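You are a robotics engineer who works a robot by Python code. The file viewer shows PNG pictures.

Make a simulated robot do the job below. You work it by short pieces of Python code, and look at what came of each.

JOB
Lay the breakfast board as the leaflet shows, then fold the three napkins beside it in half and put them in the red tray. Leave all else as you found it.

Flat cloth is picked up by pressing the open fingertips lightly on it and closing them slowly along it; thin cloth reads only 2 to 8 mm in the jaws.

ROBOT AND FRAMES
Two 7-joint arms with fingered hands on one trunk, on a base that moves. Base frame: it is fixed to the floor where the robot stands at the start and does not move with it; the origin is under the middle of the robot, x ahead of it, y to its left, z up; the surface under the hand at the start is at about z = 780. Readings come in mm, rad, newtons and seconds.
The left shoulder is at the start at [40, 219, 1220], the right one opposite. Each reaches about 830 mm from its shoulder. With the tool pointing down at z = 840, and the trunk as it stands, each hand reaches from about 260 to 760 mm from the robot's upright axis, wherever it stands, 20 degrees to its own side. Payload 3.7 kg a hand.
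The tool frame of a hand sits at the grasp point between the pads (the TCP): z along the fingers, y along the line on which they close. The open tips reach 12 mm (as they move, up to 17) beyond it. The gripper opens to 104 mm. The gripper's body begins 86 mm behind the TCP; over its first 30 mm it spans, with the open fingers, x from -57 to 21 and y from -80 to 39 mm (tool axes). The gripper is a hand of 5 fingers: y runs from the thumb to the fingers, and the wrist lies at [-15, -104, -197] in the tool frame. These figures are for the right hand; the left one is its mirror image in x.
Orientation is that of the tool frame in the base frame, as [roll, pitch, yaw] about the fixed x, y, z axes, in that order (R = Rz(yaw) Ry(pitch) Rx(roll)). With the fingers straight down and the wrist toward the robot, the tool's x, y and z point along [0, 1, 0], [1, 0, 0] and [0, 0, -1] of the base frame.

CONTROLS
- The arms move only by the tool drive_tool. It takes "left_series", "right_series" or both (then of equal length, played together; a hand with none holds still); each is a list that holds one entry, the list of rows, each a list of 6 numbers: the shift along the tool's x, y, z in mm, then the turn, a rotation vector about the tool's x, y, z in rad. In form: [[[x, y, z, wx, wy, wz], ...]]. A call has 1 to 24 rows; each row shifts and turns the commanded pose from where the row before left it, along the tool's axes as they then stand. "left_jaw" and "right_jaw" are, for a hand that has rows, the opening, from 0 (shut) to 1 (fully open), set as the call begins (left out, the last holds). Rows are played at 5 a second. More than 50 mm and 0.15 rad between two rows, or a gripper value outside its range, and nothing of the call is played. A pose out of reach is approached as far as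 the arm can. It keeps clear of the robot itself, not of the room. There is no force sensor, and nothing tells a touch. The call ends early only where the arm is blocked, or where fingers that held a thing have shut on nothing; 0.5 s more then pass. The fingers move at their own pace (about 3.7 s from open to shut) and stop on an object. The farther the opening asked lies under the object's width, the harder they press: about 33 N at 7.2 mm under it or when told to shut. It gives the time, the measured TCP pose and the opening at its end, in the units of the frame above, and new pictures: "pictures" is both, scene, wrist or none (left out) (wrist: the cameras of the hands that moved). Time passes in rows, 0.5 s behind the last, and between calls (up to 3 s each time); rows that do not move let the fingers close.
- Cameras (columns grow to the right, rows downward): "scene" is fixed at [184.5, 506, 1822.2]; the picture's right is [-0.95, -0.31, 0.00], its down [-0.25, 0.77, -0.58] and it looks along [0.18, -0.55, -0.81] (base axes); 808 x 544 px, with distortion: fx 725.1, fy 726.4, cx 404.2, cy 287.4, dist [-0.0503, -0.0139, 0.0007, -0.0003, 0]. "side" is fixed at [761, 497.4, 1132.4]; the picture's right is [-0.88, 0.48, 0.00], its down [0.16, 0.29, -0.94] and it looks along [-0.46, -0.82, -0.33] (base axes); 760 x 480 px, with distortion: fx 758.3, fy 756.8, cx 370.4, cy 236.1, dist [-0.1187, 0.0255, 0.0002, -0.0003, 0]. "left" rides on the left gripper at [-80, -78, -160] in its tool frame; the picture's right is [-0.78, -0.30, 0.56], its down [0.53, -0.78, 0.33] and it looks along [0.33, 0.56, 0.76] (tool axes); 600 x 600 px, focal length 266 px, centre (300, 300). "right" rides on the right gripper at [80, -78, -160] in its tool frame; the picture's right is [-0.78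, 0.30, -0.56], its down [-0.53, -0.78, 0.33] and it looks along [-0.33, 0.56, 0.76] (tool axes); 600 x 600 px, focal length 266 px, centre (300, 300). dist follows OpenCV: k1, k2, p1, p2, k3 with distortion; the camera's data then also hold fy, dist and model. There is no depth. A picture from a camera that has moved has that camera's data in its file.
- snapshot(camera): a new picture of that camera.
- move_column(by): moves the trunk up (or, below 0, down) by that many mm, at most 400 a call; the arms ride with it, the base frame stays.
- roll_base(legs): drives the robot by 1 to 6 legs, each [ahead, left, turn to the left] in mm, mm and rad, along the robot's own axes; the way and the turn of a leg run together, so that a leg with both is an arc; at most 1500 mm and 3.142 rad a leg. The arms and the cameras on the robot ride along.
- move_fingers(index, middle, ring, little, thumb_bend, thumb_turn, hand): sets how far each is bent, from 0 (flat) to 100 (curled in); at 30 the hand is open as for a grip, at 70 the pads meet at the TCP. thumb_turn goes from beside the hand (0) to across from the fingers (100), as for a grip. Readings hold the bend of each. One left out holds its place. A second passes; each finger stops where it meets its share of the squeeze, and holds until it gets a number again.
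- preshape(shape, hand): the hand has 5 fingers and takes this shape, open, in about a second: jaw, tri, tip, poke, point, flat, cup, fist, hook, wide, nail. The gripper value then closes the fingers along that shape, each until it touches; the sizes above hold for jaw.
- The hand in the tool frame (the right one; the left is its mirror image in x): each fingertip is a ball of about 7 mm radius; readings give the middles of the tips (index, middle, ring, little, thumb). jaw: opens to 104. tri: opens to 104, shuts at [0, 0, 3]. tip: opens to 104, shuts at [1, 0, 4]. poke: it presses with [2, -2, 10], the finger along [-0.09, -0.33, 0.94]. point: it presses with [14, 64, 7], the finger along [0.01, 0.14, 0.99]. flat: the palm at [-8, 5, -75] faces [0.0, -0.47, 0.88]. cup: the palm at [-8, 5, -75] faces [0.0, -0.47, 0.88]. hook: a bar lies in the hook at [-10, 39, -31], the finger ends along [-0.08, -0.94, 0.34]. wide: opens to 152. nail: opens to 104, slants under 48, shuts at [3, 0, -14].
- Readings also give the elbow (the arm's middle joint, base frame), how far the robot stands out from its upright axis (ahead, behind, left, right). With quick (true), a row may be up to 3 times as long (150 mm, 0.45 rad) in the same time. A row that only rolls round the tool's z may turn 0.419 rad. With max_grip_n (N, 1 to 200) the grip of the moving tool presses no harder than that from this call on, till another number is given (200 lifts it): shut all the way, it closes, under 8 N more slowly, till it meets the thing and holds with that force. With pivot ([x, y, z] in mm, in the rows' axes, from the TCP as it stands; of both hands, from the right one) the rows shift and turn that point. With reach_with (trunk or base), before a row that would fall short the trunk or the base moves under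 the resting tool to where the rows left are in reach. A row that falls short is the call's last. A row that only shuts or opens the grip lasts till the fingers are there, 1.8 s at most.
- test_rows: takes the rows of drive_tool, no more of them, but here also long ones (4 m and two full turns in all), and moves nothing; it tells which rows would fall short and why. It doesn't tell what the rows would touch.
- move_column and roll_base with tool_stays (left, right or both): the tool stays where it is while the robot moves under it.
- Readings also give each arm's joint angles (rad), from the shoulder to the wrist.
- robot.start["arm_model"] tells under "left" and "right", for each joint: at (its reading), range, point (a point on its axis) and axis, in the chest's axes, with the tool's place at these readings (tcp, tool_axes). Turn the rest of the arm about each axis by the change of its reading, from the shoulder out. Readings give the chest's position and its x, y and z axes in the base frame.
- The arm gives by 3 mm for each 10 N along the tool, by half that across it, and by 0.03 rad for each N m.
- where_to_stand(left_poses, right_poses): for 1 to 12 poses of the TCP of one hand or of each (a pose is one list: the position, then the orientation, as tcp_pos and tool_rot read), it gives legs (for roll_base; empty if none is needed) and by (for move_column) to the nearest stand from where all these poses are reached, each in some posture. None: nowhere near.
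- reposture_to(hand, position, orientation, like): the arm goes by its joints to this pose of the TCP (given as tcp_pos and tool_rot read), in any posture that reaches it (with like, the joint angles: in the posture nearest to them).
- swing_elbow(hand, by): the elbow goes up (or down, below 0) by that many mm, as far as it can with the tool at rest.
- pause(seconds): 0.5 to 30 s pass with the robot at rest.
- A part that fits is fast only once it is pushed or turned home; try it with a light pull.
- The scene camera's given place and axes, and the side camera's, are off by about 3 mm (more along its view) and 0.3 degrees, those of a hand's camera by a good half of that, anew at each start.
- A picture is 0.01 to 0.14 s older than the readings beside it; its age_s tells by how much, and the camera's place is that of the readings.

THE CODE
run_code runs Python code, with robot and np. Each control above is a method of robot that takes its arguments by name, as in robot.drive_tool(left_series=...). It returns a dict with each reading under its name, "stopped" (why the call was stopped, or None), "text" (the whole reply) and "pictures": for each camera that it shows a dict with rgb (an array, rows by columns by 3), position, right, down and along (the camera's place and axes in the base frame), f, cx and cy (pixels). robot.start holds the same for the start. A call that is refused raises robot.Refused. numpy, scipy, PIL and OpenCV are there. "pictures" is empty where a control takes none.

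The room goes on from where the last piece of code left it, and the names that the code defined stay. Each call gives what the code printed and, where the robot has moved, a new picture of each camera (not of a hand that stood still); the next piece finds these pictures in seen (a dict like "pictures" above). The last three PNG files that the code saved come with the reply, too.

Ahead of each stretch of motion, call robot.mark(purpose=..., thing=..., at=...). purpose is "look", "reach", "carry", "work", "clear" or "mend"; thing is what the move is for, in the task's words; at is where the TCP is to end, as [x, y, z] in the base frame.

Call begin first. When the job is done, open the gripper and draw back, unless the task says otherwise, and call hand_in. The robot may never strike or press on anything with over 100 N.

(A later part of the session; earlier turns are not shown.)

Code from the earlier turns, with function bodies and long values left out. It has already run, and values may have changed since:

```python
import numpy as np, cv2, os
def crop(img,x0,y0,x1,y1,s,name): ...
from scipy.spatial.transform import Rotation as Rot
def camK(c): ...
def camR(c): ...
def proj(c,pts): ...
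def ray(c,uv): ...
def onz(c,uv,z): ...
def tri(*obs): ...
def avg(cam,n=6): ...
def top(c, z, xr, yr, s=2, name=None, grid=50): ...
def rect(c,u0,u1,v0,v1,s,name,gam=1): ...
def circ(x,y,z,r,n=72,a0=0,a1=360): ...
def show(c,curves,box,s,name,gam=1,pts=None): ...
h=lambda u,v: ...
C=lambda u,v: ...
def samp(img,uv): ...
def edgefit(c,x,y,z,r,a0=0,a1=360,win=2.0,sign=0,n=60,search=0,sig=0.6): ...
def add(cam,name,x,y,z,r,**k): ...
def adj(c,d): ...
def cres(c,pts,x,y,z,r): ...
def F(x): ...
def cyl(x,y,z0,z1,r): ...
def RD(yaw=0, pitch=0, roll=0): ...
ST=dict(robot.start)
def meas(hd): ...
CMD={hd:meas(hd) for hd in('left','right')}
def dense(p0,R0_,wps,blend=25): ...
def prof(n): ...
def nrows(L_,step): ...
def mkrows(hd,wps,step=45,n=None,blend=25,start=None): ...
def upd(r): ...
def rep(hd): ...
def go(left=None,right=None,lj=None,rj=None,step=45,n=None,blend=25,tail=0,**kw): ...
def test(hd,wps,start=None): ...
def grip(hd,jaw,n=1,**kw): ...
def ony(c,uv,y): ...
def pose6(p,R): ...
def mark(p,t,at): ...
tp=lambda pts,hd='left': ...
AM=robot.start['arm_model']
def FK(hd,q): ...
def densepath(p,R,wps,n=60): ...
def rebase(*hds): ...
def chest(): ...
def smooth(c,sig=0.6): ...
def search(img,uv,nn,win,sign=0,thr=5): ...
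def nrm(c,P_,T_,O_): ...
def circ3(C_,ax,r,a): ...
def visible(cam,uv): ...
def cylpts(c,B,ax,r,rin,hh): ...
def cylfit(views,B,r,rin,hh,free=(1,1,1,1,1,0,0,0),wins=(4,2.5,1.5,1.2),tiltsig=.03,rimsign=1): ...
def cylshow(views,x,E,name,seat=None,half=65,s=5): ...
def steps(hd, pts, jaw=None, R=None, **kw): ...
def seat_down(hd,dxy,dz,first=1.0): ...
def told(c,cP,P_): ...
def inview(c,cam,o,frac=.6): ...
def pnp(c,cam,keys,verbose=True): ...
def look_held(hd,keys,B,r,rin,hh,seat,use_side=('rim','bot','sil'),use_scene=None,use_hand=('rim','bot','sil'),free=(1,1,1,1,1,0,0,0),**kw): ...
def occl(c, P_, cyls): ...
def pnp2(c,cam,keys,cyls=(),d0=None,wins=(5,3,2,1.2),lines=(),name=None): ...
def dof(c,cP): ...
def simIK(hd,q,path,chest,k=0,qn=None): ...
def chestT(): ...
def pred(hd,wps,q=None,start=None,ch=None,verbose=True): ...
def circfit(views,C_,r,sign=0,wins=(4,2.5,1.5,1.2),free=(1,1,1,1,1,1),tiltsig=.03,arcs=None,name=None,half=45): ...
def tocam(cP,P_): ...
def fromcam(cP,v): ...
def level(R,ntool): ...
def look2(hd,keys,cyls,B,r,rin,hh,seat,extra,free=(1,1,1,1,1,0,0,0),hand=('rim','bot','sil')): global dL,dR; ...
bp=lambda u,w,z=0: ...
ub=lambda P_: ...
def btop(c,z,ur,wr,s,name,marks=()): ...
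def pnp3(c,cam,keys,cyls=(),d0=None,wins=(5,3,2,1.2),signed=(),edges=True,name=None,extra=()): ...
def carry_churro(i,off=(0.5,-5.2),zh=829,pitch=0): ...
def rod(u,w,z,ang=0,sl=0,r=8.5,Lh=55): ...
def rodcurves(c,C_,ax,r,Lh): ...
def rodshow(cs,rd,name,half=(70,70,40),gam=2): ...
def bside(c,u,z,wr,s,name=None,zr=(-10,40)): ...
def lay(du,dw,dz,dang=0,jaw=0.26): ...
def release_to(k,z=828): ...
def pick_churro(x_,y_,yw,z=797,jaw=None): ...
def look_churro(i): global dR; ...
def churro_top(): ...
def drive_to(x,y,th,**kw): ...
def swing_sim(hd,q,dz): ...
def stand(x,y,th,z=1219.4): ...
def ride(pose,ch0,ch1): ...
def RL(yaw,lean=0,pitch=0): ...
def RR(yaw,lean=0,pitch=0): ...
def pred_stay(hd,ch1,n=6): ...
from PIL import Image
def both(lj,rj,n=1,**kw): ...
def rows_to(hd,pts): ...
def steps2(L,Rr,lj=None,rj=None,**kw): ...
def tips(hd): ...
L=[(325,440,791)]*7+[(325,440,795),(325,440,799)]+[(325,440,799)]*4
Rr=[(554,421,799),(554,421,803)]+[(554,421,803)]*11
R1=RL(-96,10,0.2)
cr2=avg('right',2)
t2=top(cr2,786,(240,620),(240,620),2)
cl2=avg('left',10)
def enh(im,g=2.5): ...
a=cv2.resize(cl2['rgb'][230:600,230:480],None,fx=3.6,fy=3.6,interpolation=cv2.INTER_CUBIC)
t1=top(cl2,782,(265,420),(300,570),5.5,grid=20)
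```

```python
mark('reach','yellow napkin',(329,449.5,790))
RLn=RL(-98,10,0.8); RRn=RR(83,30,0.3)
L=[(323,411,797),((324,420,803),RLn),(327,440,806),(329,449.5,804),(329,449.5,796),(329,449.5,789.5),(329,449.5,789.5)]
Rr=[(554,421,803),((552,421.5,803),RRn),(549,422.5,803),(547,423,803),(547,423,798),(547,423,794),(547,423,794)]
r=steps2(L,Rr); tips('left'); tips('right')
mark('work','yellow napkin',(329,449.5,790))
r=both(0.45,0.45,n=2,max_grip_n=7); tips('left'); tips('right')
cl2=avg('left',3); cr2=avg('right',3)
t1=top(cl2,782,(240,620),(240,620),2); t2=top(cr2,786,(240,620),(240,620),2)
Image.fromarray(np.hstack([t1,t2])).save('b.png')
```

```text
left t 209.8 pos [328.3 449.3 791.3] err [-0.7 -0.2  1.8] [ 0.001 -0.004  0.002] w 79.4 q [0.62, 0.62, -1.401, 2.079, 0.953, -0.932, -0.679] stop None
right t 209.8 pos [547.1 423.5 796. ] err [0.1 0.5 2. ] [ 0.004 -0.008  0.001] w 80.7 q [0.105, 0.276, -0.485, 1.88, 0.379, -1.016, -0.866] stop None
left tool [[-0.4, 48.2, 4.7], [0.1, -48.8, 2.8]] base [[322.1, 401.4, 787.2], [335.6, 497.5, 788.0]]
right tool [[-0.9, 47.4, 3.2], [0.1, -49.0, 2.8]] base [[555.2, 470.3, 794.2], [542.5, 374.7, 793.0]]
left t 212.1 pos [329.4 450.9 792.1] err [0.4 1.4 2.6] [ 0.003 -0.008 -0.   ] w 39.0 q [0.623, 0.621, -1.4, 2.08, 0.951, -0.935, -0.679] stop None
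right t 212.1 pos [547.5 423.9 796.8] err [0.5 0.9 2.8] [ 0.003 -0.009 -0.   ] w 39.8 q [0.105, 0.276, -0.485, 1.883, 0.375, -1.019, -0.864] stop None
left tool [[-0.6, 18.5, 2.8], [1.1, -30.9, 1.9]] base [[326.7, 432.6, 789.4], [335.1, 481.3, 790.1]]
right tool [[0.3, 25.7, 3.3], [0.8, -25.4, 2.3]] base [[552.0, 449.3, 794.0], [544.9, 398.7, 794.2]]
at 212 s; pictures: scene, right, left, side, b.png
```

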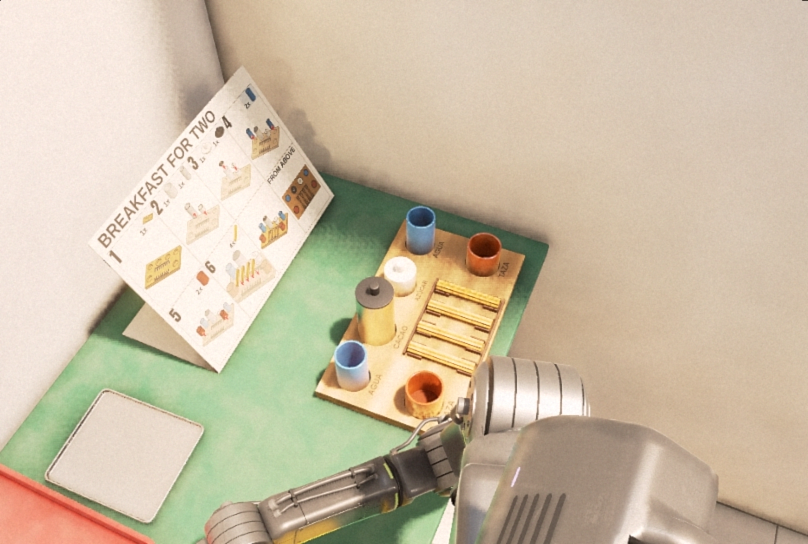

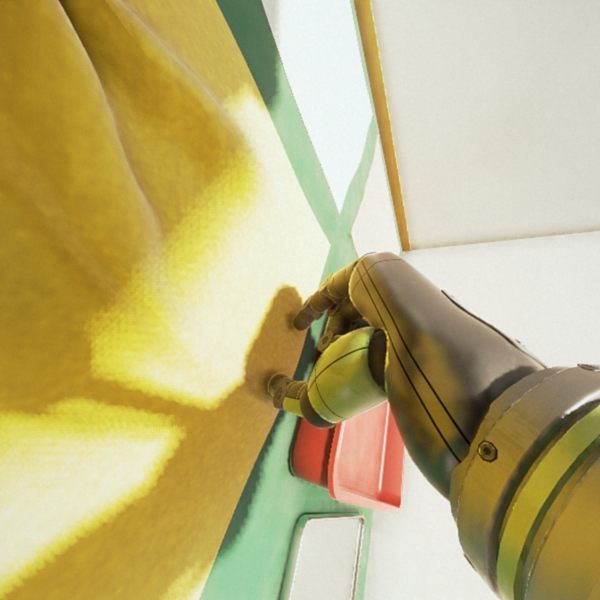

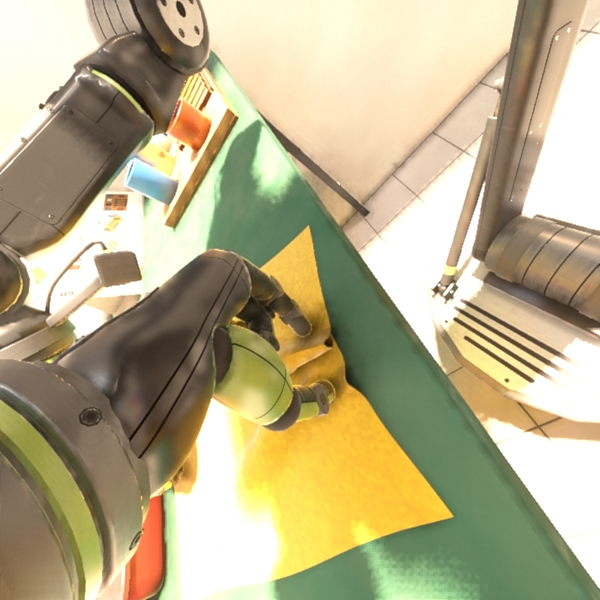

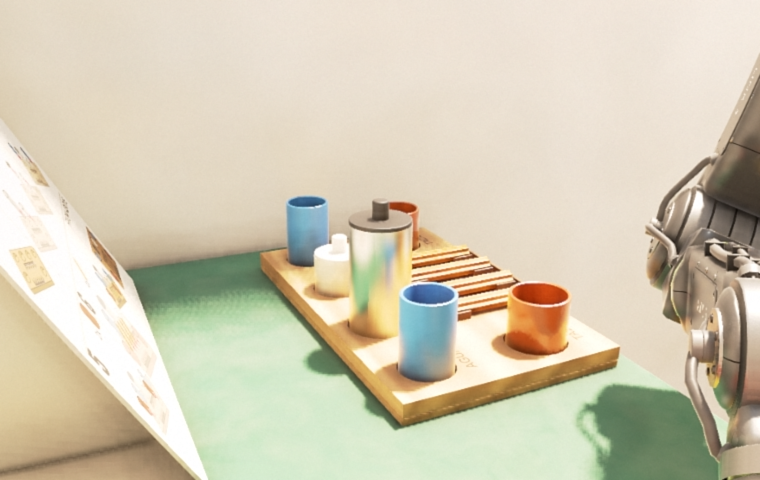

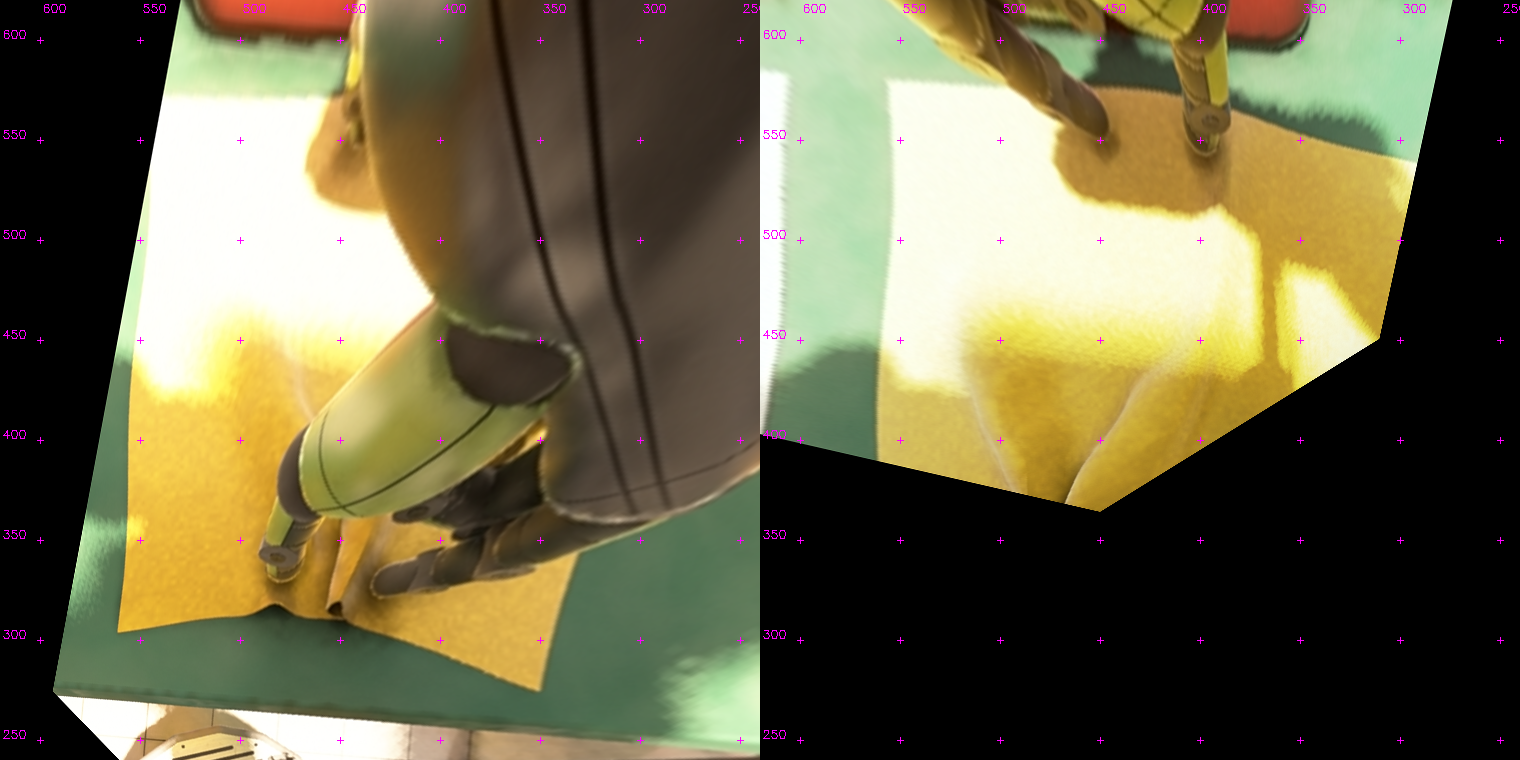

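```python
print(np.array(AM['right']['range']).round(2).tolist())
for lean in (20,10,5,0):
  for yaw in (83,70):
    print(lean,yaw,end=' '); pred('right',[((547,423,800),RR(yaw,lean,0.3))])
test('right',[((547,423,802),RR(83,8,0.3))])
a=cv2.resize(cl2['rgb'][280:460,230:410],None,fx=4.2,fy=4.2,interpolation=cv2.INTER_CUBIC)
b=cv2.resize(cr2['rgb'][260:440,200:380],None,fx=4.2,fy=4.2,interpolation=cv2.INTER_CUBIC)
Image.fromarray(enh(np.hstack([a,b]),1.6)).save('a.png')
```

```text
[[-1.15, 2.97], [-0.4, 2.57], [-2.57, 2.57], [0.03, 2.51], [-2.86, 2.86], [-2.01, 2.01], [-3.0, 3.0]]
20 83 [547. 423. 800.] q [ 0.2   0.27 -0.45  1.82  0.55 -1.17 -0.84] elb [265. 138. 922.] ey 132.0 138.0 ez 916.0 margin j4 0.64 res 0.0
20 70 [547. 423. 800.] q [ 0.13  0.16 -0.41  1.86  0.3  -1.19 -0.66] elb [239. 167. 911.] ey 132.0 167.0 ez 911.0 margin j2 0.56 res 0.0
10 83 [547. 423. 800.] q [ 0.28  0.26 -0.42  1.72  0.7  -1.29 -0.83] elb [288. 147. 929.] ey 132.0 147.0 ez 916.0 margin j4 0.64 res 0.0
10 70 [547. 423. 800.] q [ 0.2   0.18 -0.37  1.79  0.48 -1.28 -0.64] elb [262. 167. 917.] ey 132.0 167.0 ez 916.0 margin j2 0.58 res 0.0
5 83 [547. 423. 800.] q [ 0.32  0.25 -0.4   1.66  0.77 -1.34 -0.82] elb [299. 152. 933.] ey 132.0 152.0 ez 916.0 margin j4 0.64 res 0.0
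5 70 [547. 423. 800.] q [ 0.24  0.18 -0.34  1.74  0.57 -1.32 -0.63] elb [273. 167. 921.] ey 132.0 167.0 ez 916.0 margin j2 0.58 res 0.0
0 83 [547. 423. 800.] q [ 0.36  0.24 -0.38  1.6   0.84 -1.39 -0.81] elb [310. 157. 937.] ey 132.0 157.0 ez 916.0 margin j6 0.62 res 0.0
0 70 [547. 423. 800.] q [ 0.27  0.18 -0.32  1.69  0.65 -1.36 -0.63] elb [284. 168. 924.] ey 132.0 168.0 ez 916.0 margin j2 0.59 res 0.0
every row is in reach
right fingertips at the last pose, as now bent (base frame): [[551.0, 449.0, 799.0], [548.0, 419.0, 852.0], [563.0, 415.0, 863.0], [573.0, 412.0, 870.0], [545.0, 398.0, 799.0]]
at 212 s; pictures: scene, side, a.png
```

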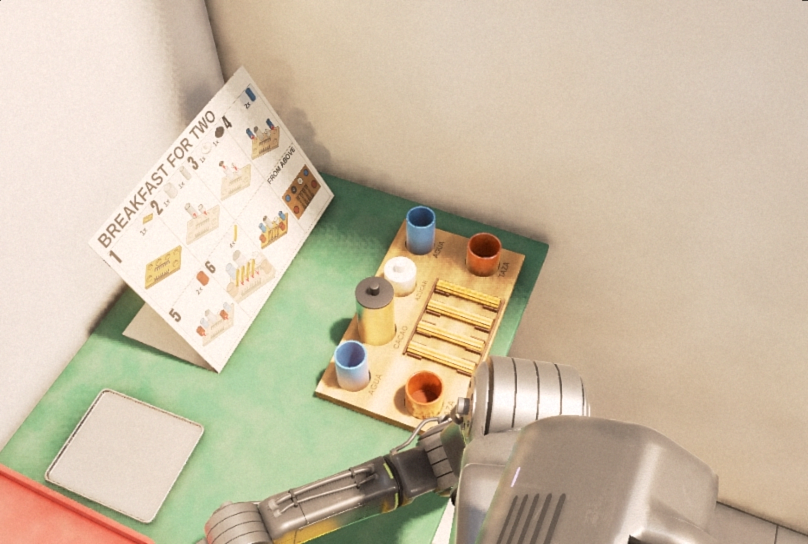

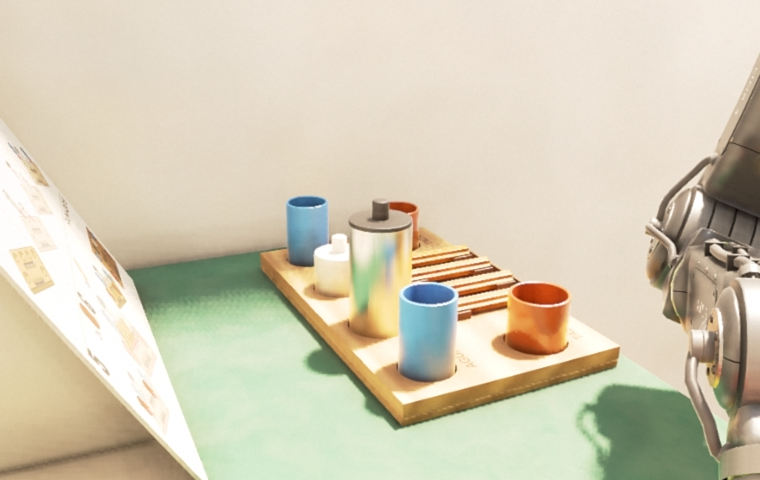

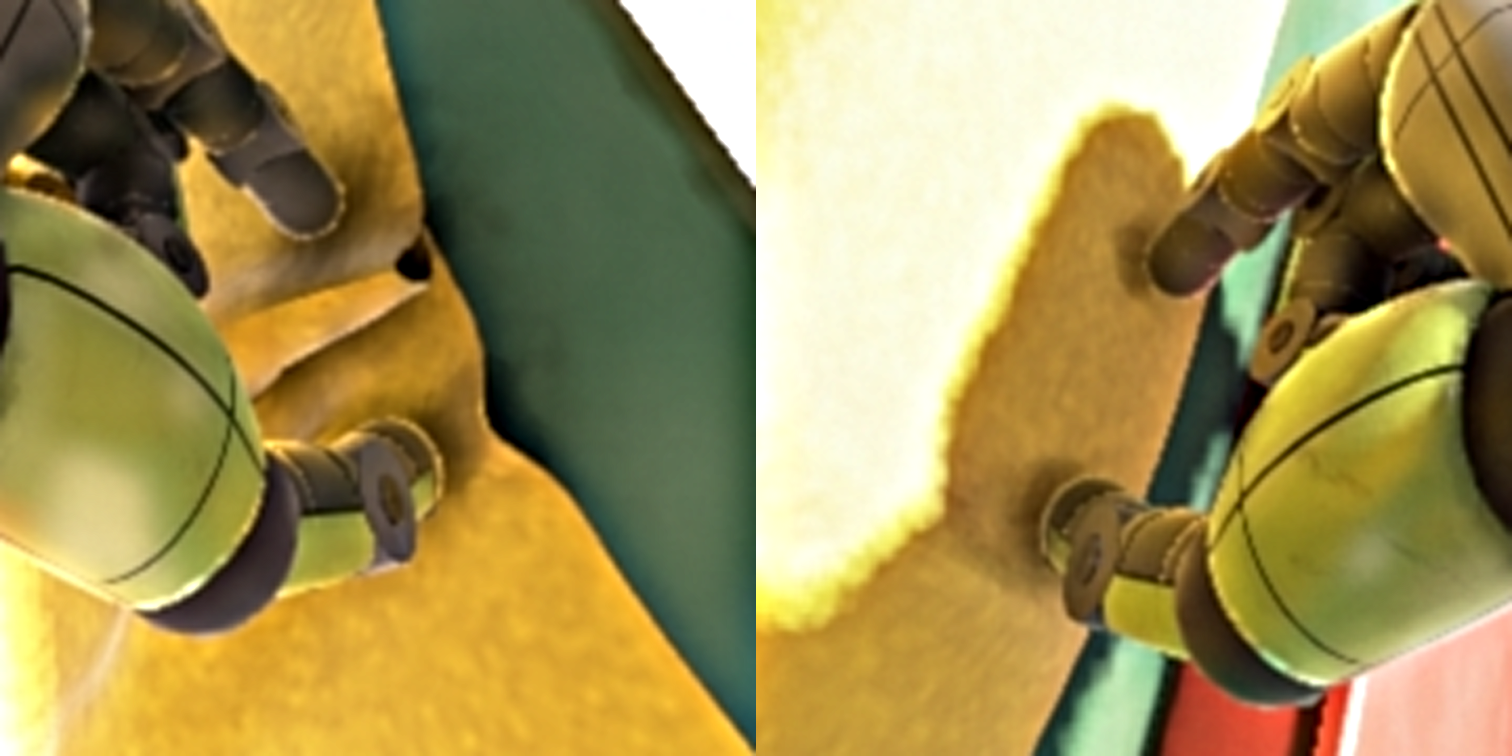

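```python
mark('mend','yellow napkin',(548,424,794))
L=[(329,449.5,789.5)]*14
Rr=[(547,423,801)]+[((547.5,423.5,804),RR(83,l,0.5)) for l in (26,21,16,11,7,5)]+[(548,424,804)]*2+[(548,424,800),(548,424,796.5),(548,424,793),(548,424,793),(548,424,793)]
r=steps2(L,Rr,0,0.78,max_grip_n=7); tips('left'); tips('right')
cl2=avg('left',3); cr2=avg('right',3)
t1=top(cl2,782,(240,620),(240,620),2); t2=top(cr2,785,(240,620),(240,620),2)
Image.fromarray(np.hstack([t1,t2])).save('b.png')
```

```text
left t 215.2 pos [329.4 449.7 791.5] err [0.4 0.2 2. ] [-0.004 -0.005  0.001] w 14.0 q [0.62, 0.623, -1.4, 2.077, 0.96, -0.925, -0.686] stop None
right t 215.2 pos [548.  424.5 796.2] err [0.  0.5 3.2] [ 0.006 -0.008  0.002] w 82.7 q [0.314, 0.255, -0.407, 1.662, 0.775, -1.316, -0.824] stop None
left tool [[-2.4, 4.9, 1.7], [-0.3, -10.4, 1.2]] base [[326.7, 445.1, 789.5], [330.8, 460.0, 790.1]]
right tool [[0.1, 46.6, 4.0], [-0.2, -49.3, 2.5]] base [[553.9, 470.8, 792.9], [542.5, 375.5, 793.0]]
at 215 s; pictures: scene, right, left, side, b.png
```

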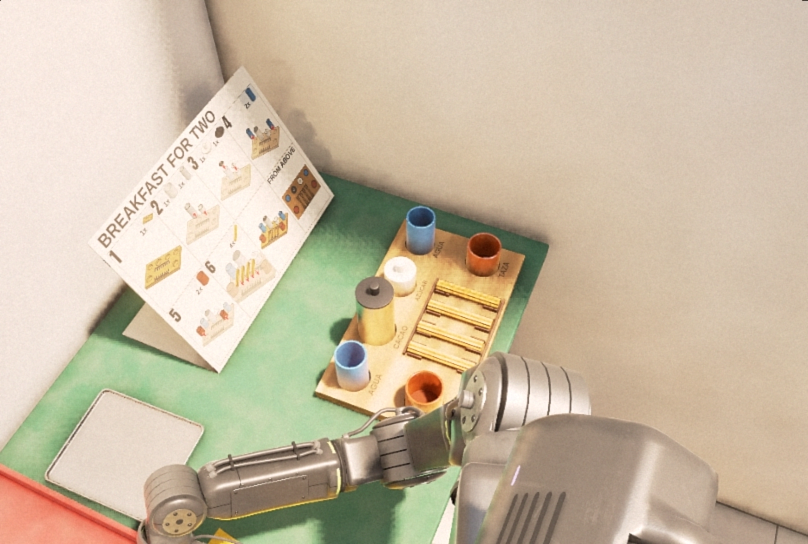

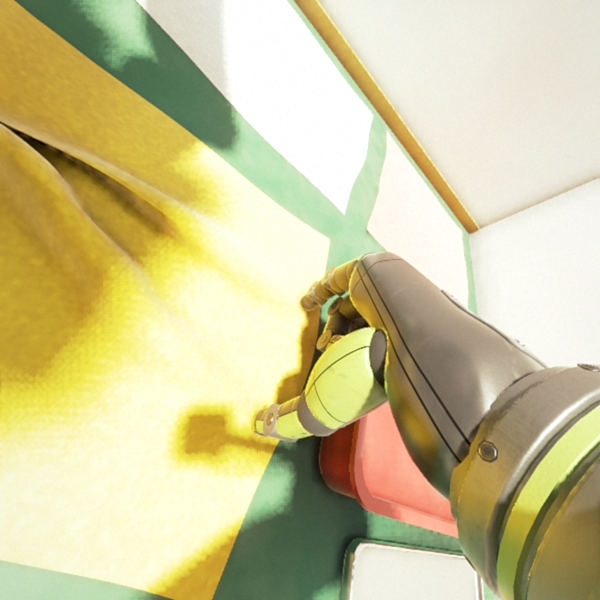

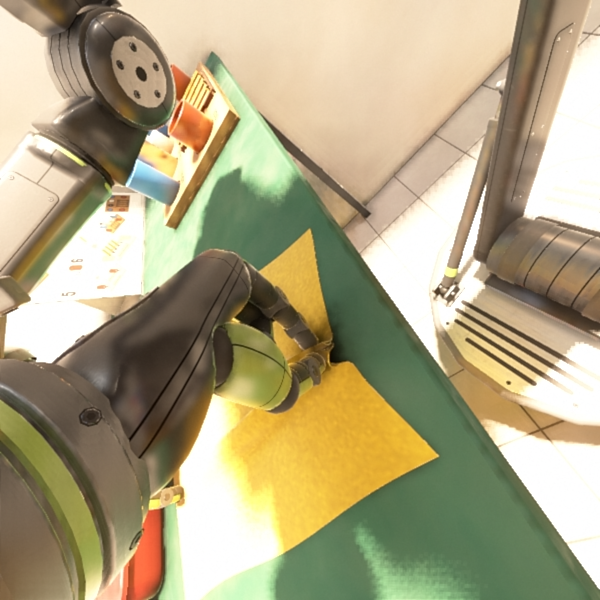

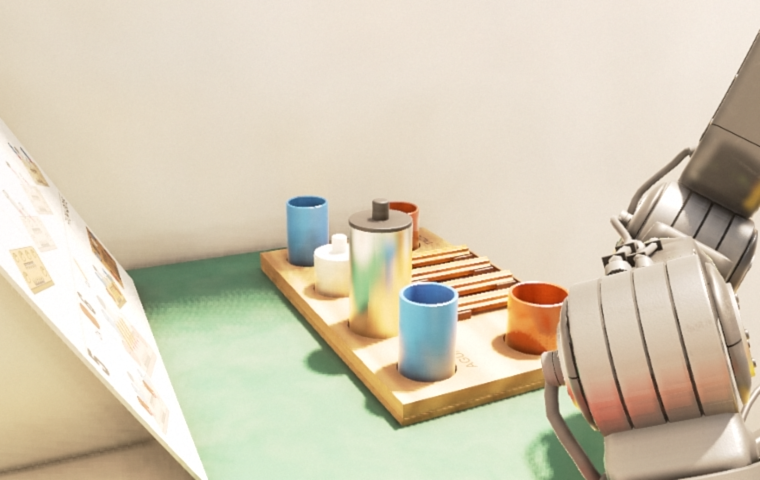

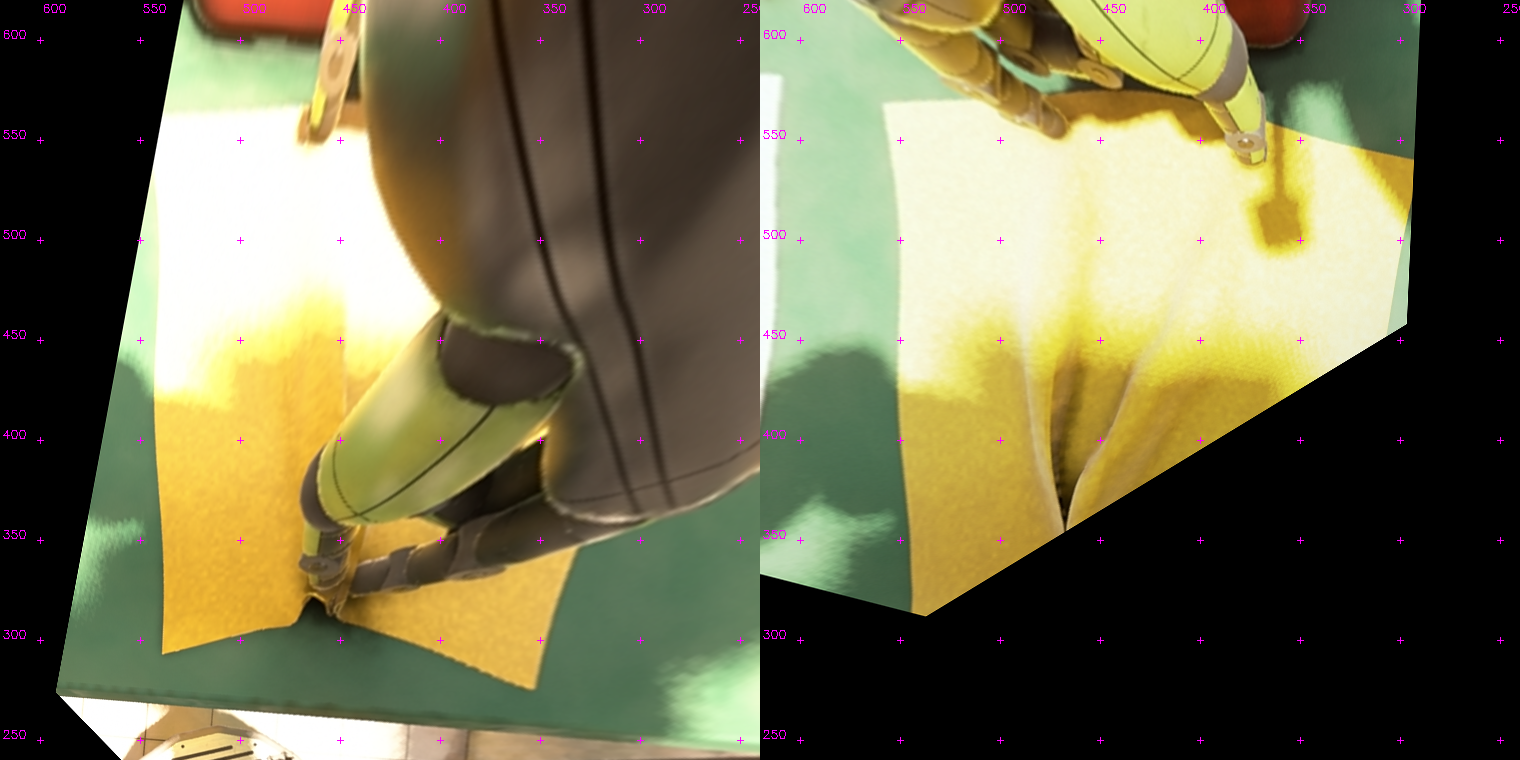

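```python
mark('work','yellow napkin',(548,424,794))
r=grip('right',0.4,n=2,max_grip_n=7); tips('left'); tips('right')
cl2=avg('left',3); cr2=avg('right',3)
t1=top(cl2,782,(240,620),(240,620),2); t2=top(cr2,785,(240,620),(240,620),2)
Image.fromarray(np.hstack([t1,t2])).save('b.png')
```

```text
right t 216.8 pos [548.6 426.  796.8] err [0.6 2.  3.8] [ 0.006 -0.01  -0.   ] w 43.9 q [0.316, 0.253, -0.408, 1.662, 0.773, -1.316, -0.822] stop None
left tool [[-2.4, 4.9, 1.7], [-0.3, -10.4, 1.2]] base [[326.5, 445.4, 789.5], [330.6, 460.3, 790.1]]
right tool [[0.7, 25.9, 2.7], [-0.4, -26.8, 2.3]] base [[551.3, 451.8, 794.4], [546.0, 399.4, 794.1]]
at 217 s; pictures: scene, right, side, b.png
```

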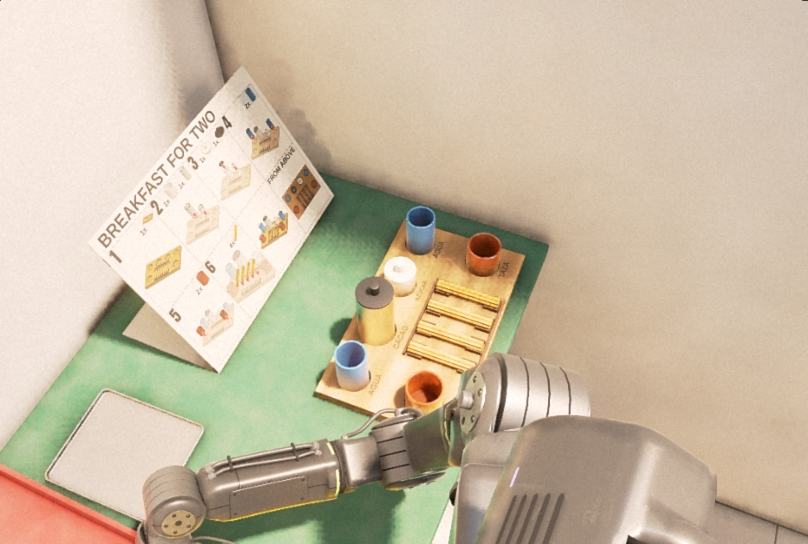

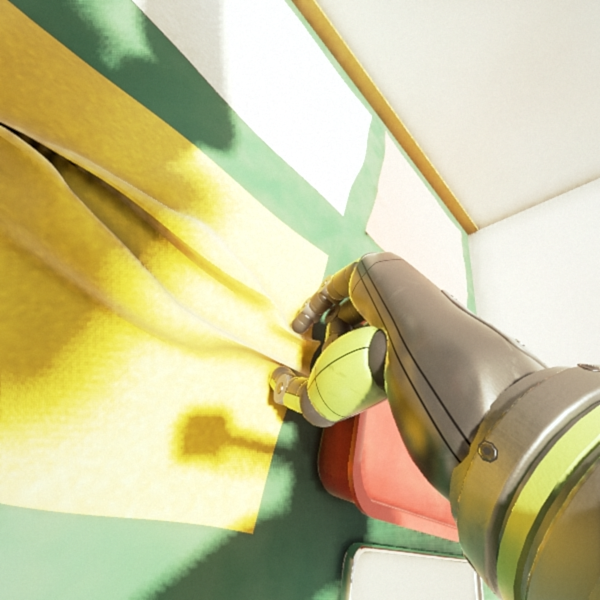

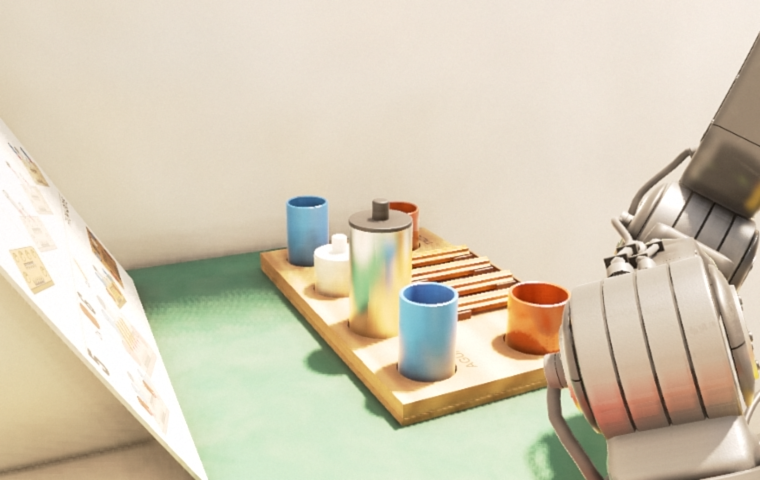

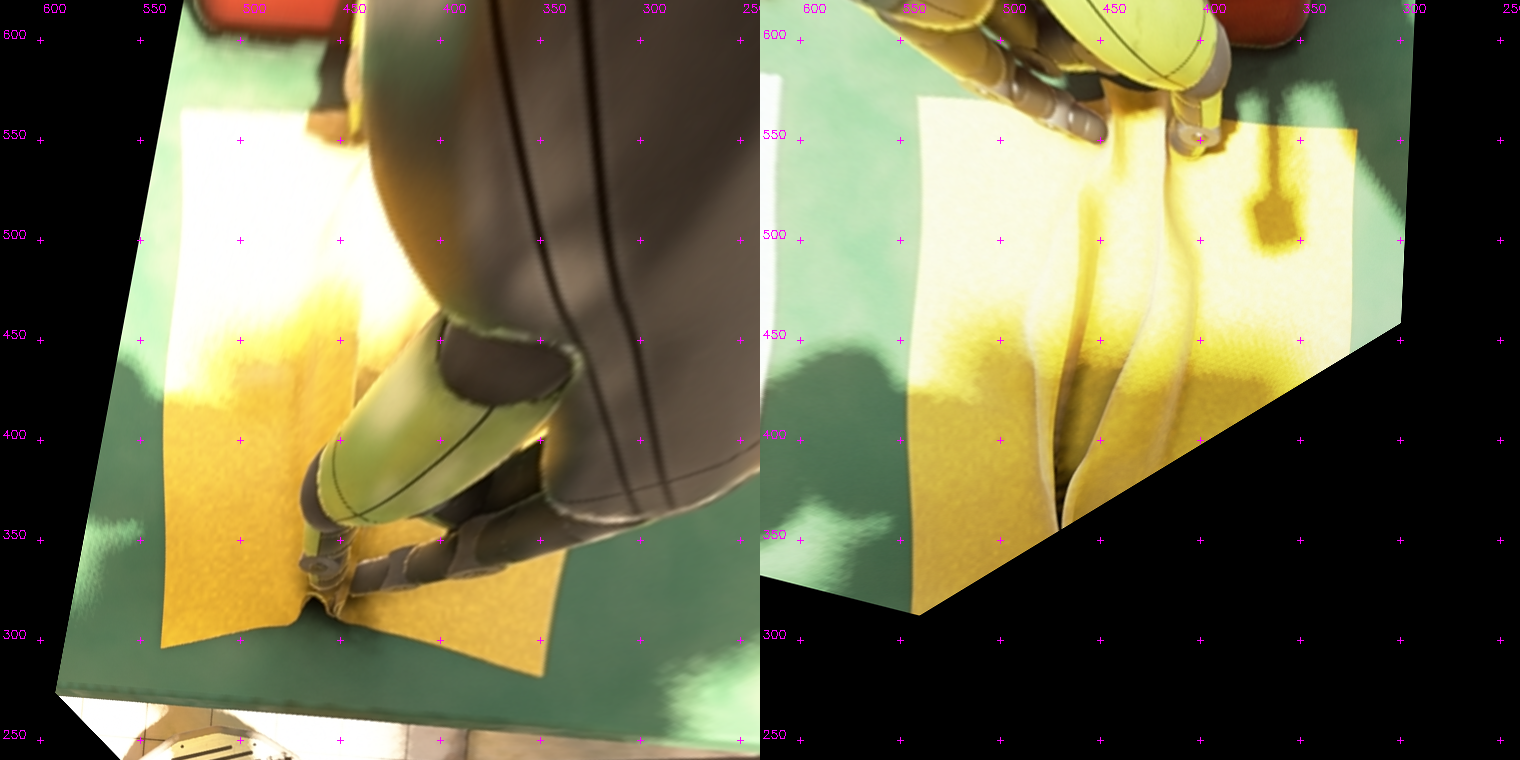

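```python
r=grip('right',0,n=2,max_grip_n=7); tips('right')
r=steps2([(329,449.5,791),(329,449.5,792),(329,449.5,792)],[(548,424,795),(548,424,797),(548,424,797)],0,0,max_grip_n=16); tips('left'); tips('right')
cl2=avg('left',3); cr2=avg('right',3)
t1=top(cl2,782,(240,620),(240,620),2); t2=top(cr2,785,(240,620),(240,620),2)
Image.fromarray(np.hstack([t1,t2])).save('b.png')
a=cv2.resize(cl2['rgb'][280:460,230:410],None,fx=4.2,fy=4.2,interpolation=cv2.INTER_CUBIC)
b=cv2.resize(cr2['rgb'][260:440,200:380],None,fx=4.2,fy=4.2,interpolation=cv2.INTER_CUBIC)
Image.fromarray(enh(np.hstack([a,b]),1.6)).save('a.png')
```

```text
right t 218.3 pos [547.8 423.5 796. ] err [-0.2 -0.5  3. ] [-0.003 -0.006  0.   ] w 24.2 q [0.316, 0.255, -0.41, 1.662, 0.768, -1.323, -0.819] stop None
right tool [[1.0, 12.2, 2.2], [-0.4, -16.1, 1.2]] base [[548.5, 435.7, 793.8], [546.3, 407.5, 794.7]]
left t 219.5 pos [328.8 450.  792.7] err [-0.2  0.5  0.7] [-0.002 -0.003 -0.   ] w 7.5 q [0.621, 0.623, -1.4, 2.084, 0.958, -0.93, -0.681] stop None
right t 219.5 pos [548.2 424.  797.6] err [0.2 0.  0.6] [-0.001 -0.006  0.001] w 10.7 q [0.318, 0.257, -0.408, 1.667, 0.771, -1.325, -0.817] stop None
left tool [[-2.1, 4.1, 2.3], [-0.2, -9.8, 1.5]] base [[326.6, 446.1, 790.1], [330.2, 459.7, 791.0]]
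right tool [[1.4, 6.2, 1.5], [0.1, -8.2, 0.5]] base [[547.7, 430.3, 796.0], [547.2, 415.9, 797.0]]
at 220 s; pictures: scene, right, left, side, b.png, a.png
```

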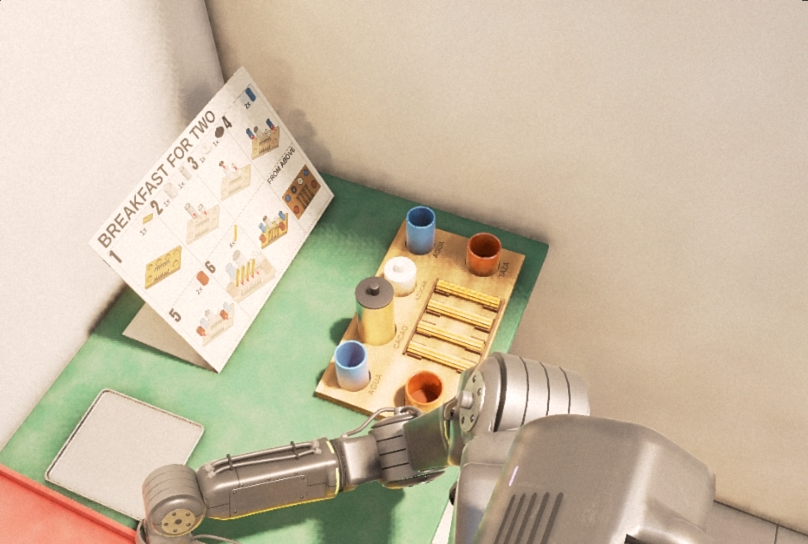

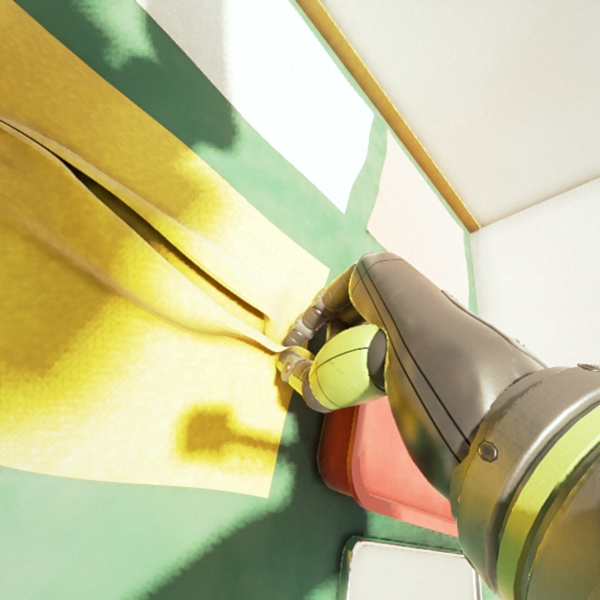

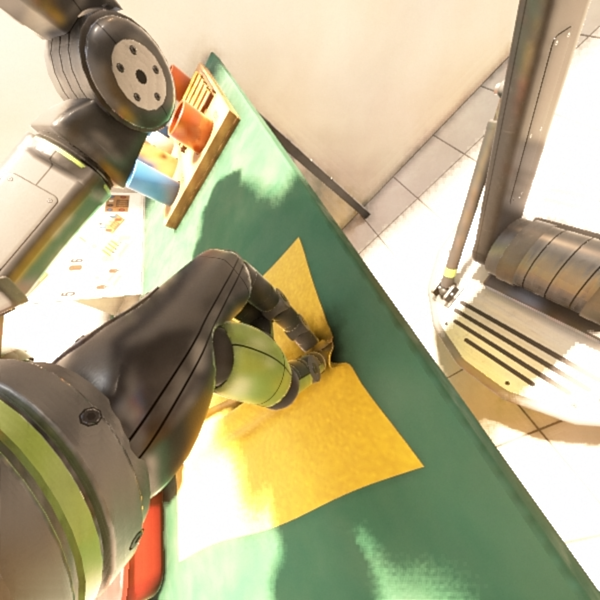

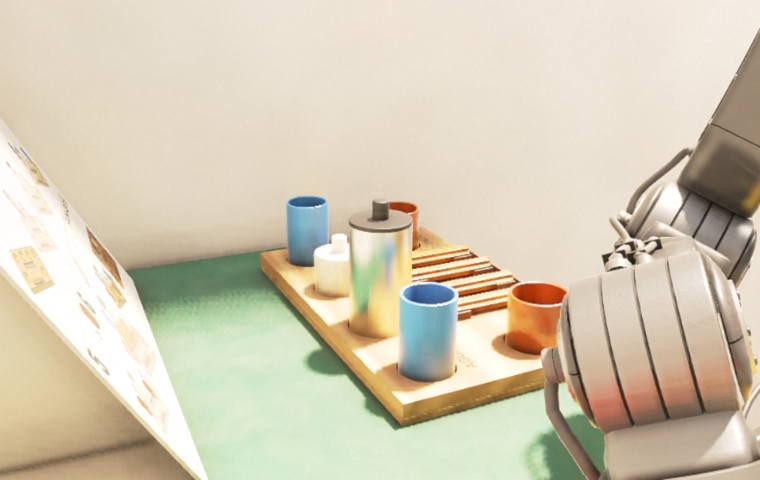

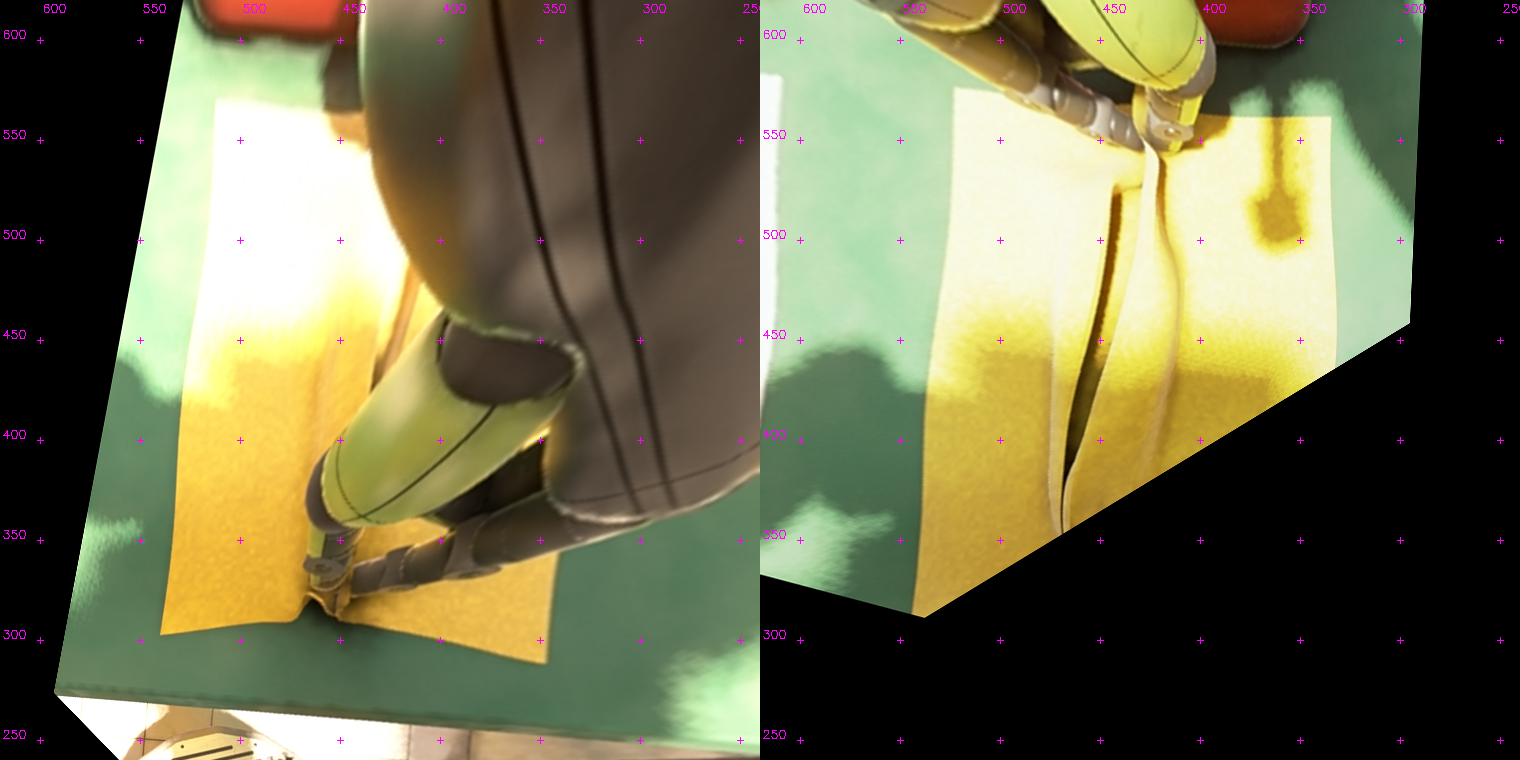

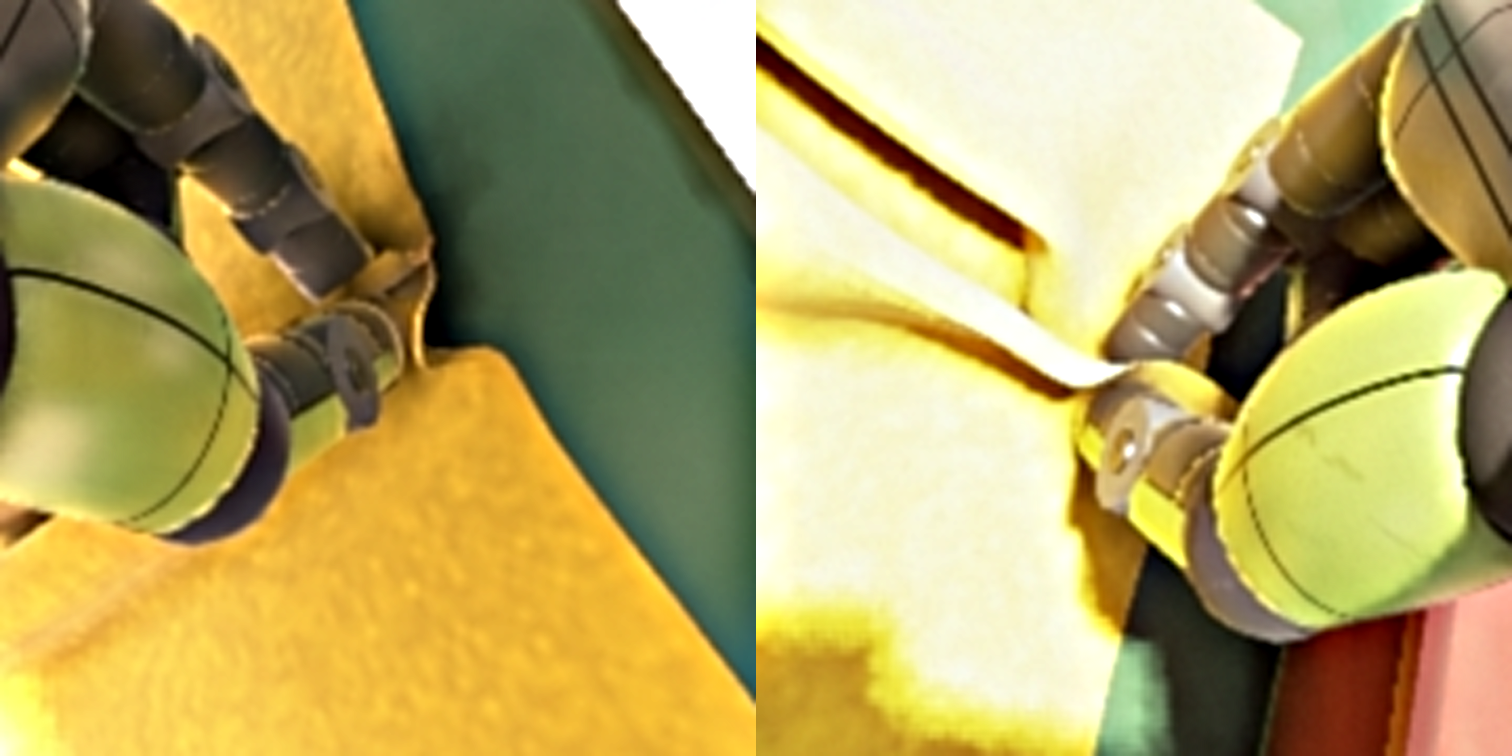

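```python
Lw=[((332,449,870),RL(-97,10)),((350,450,950),RL(-96,10)),((440,460,970),RL(-95,10)),((520,470,970),RL(-94,10))]
Rw=[((551,424,875),RR(83,10)),((569,426,955),RR(84,16)),((659,440,975),RR(85,24)),((740,455,975),RR(86,30))]
ql,pl=pred('left',Lw); qr,pr=pred('right',Rw)
ch0=chestT(); ch1=stand(215,420,0.22)
print('after base')
for hd,q,p,W in (('left',ql,pl,[((651,490,970),RL(-94,10)),((651,470,900),None),((651,385,800),None)]),('right',qr,pr,[((873,472,975),RR(86,30)),((873,452,905),None),((873,367,805),None)])):
    p1=ride(p,ch0,ch1); print(p1[0].round()); pred(hd,W,q,p1,ch1)
```

```text
[332. 449. 870.] q [ 0.74  0.61 -1.32  2.25  1.02 -1.11 -0.51] elb [ 223.  827. 1023.] ey 823.0 827.0 ez 1003.0 margin j4 0.26 res 0.0
[350. 450. 950.] q [ 0.91  0.56 -1.2   2.31  1.21 -1.26 -0.38] elb [ 263.  823. 1055.] ey 823.0 827.0 ez 1023.0 margin j4 0.20 res 0.0
[440. 460. 970.] q [ 1.03  0.49 -1.12  2.01  1.39 -1.27 -0.59] elb [ 293.  809. 1077.] ey 809.0 823.0 ez 1055.0 margin j4 0.20 res 0.0
[520. 470. 970.] q [ 1.09  0.39 -1.1   1.68  1.47 -1.28 -0.8 ] elb [ 318.  786. 1089.] ey 786.0 809.0 ez 1077.0 margin j4 0.50 res 0.0
[551. 424. 875.] q [ 0.39  0.27 -0.4   1.86  0.74 -1.48 -0.69] elb [320. 150. 943.] ey 149.0 150.0 ez 933.0 margin j6 0.53 res 0.0
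[569. 426. 955.] q [ 0.54  0.27 -0.4   1.95  0.75 -1.62 -0.64] elb [360. 160. 966.] ey 150.0 160.0 ez 943.0 margin j6 0.39 res 0.0
[659. 440. 975.] q [ 0.72  0.23 -0.42  1.67  0.72 -1.48 -0.82] elb [400. 180. 999.] ey 160.0 180.0 ez 966.0 margin j6 0.39 res 0.0
[740. 455. 975.] q [ 0.87  0.18 -0.44  1.33  0.71 -1.28 -1.02] elb [ 428.  205. 1031.] ey 180.0 205.0 ez 999.0 margin j6 0.53 res 0.0
after base
[648. 489. 971.]
[651. 490. 970.] q [ 1.09  0.39 -1.1   1.67  1.47 -1.28 -0.81] elb [ 446.  803. 1090.] ey 803.0 804.0 ez 1090.0 margin j6 0.72 res 0.0
[651. 470. 900.] q [ 0.99  0.34 -1.17  1.59  1.38 -1.17 -0.88] elb [ 438.  786. 1059.] ey 786.0 803.0 ez 1059.0 margin j6 0.72 res 0.0
[651. 385. 800.] q [ 0.87  0.09 -1.29  1.29  1.23 -0.98 -0.94] elb [ 442.  707. 1019.] ey 707.0 786.0 ez 1019.0 margin j2 0.50 res 0.0
[868. 474. 976.]
[873. 472. 975.] q [ 0.88  0.18 -0.43  1.3   0.72 -1.27 -1.03] elb [ 558.  224. 1034.] ey 223.0 224.0 ez 1031.0 margin j2 0.58 res 0.0
[873. 452. 905.] q [ 0.76  0.21 -0.43  1.25  0.74 -1.13 -1.13] elb [ 536.  210. 1007.] ey 210.0 224.0 ez 1007.0 margin j2 0.58 res 0.0
[873. 367. 805.] q [ 0.61  0.31 -0.36  1.12  0.92 -0.96 -1.43] elb [505. 167. 982.] ey 167.0 210.0 ez 982.0 margin j2 0.61 res 0.0
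at 220 s; pictures: none, as the robot has not moved
```

```python
mark('work','yellow napkin',(372,452,962))
Lw=[((331,449.5,870),RL(-97,10)),((345,450,935),RL(-96,10)),((372,452,962),RL(-96,10))]
Rw=[((550,424,875),RR(83,8)),((564,426,940),RR(84,12)),((591,429,967),RR(84,15))]
r=go(left=Lw,right=Rw,n=12,blend=25); tips('left'); tips('right'); print(ST['left_elbow'],ST['right_elbow'])
```

```text
left t 222.5 pos [371.8 452.8 962.1] err [-0.2  0.8  0.1] [-0.003  0.006 -0.002] w 5.9 q [0.958, 0.553, -1.162, 2.257, 1.285, -1.265, -0.422] stop None
right t 222.5 pos [590.9 428.4 966.7] err [-0.1 -0.6 -0.3] [-0.004 -0.003 -0.004] w 7.3 q [0.614, 0.244, -0.38, 1.873, 0.763, -1.646, -0.653] stop None
left tool [[-1.4, 3.7, 2.9], [-0.2, -9.8, 1.5]] base [[370.5, 449.2, 959.0], [372.9, 462.5, 960.6]]
right tool [[4.5, 6.2, 3.1], [2.3, -7.9, 2.1]] base [[588.1, 434.9, 962.5], [588.4, 420.7, 964.1]]
[272.0, 821.1, 1065.1] [377.0, 170.0, 976.9]
at 223 s; pictures: scene, right, left, side
```

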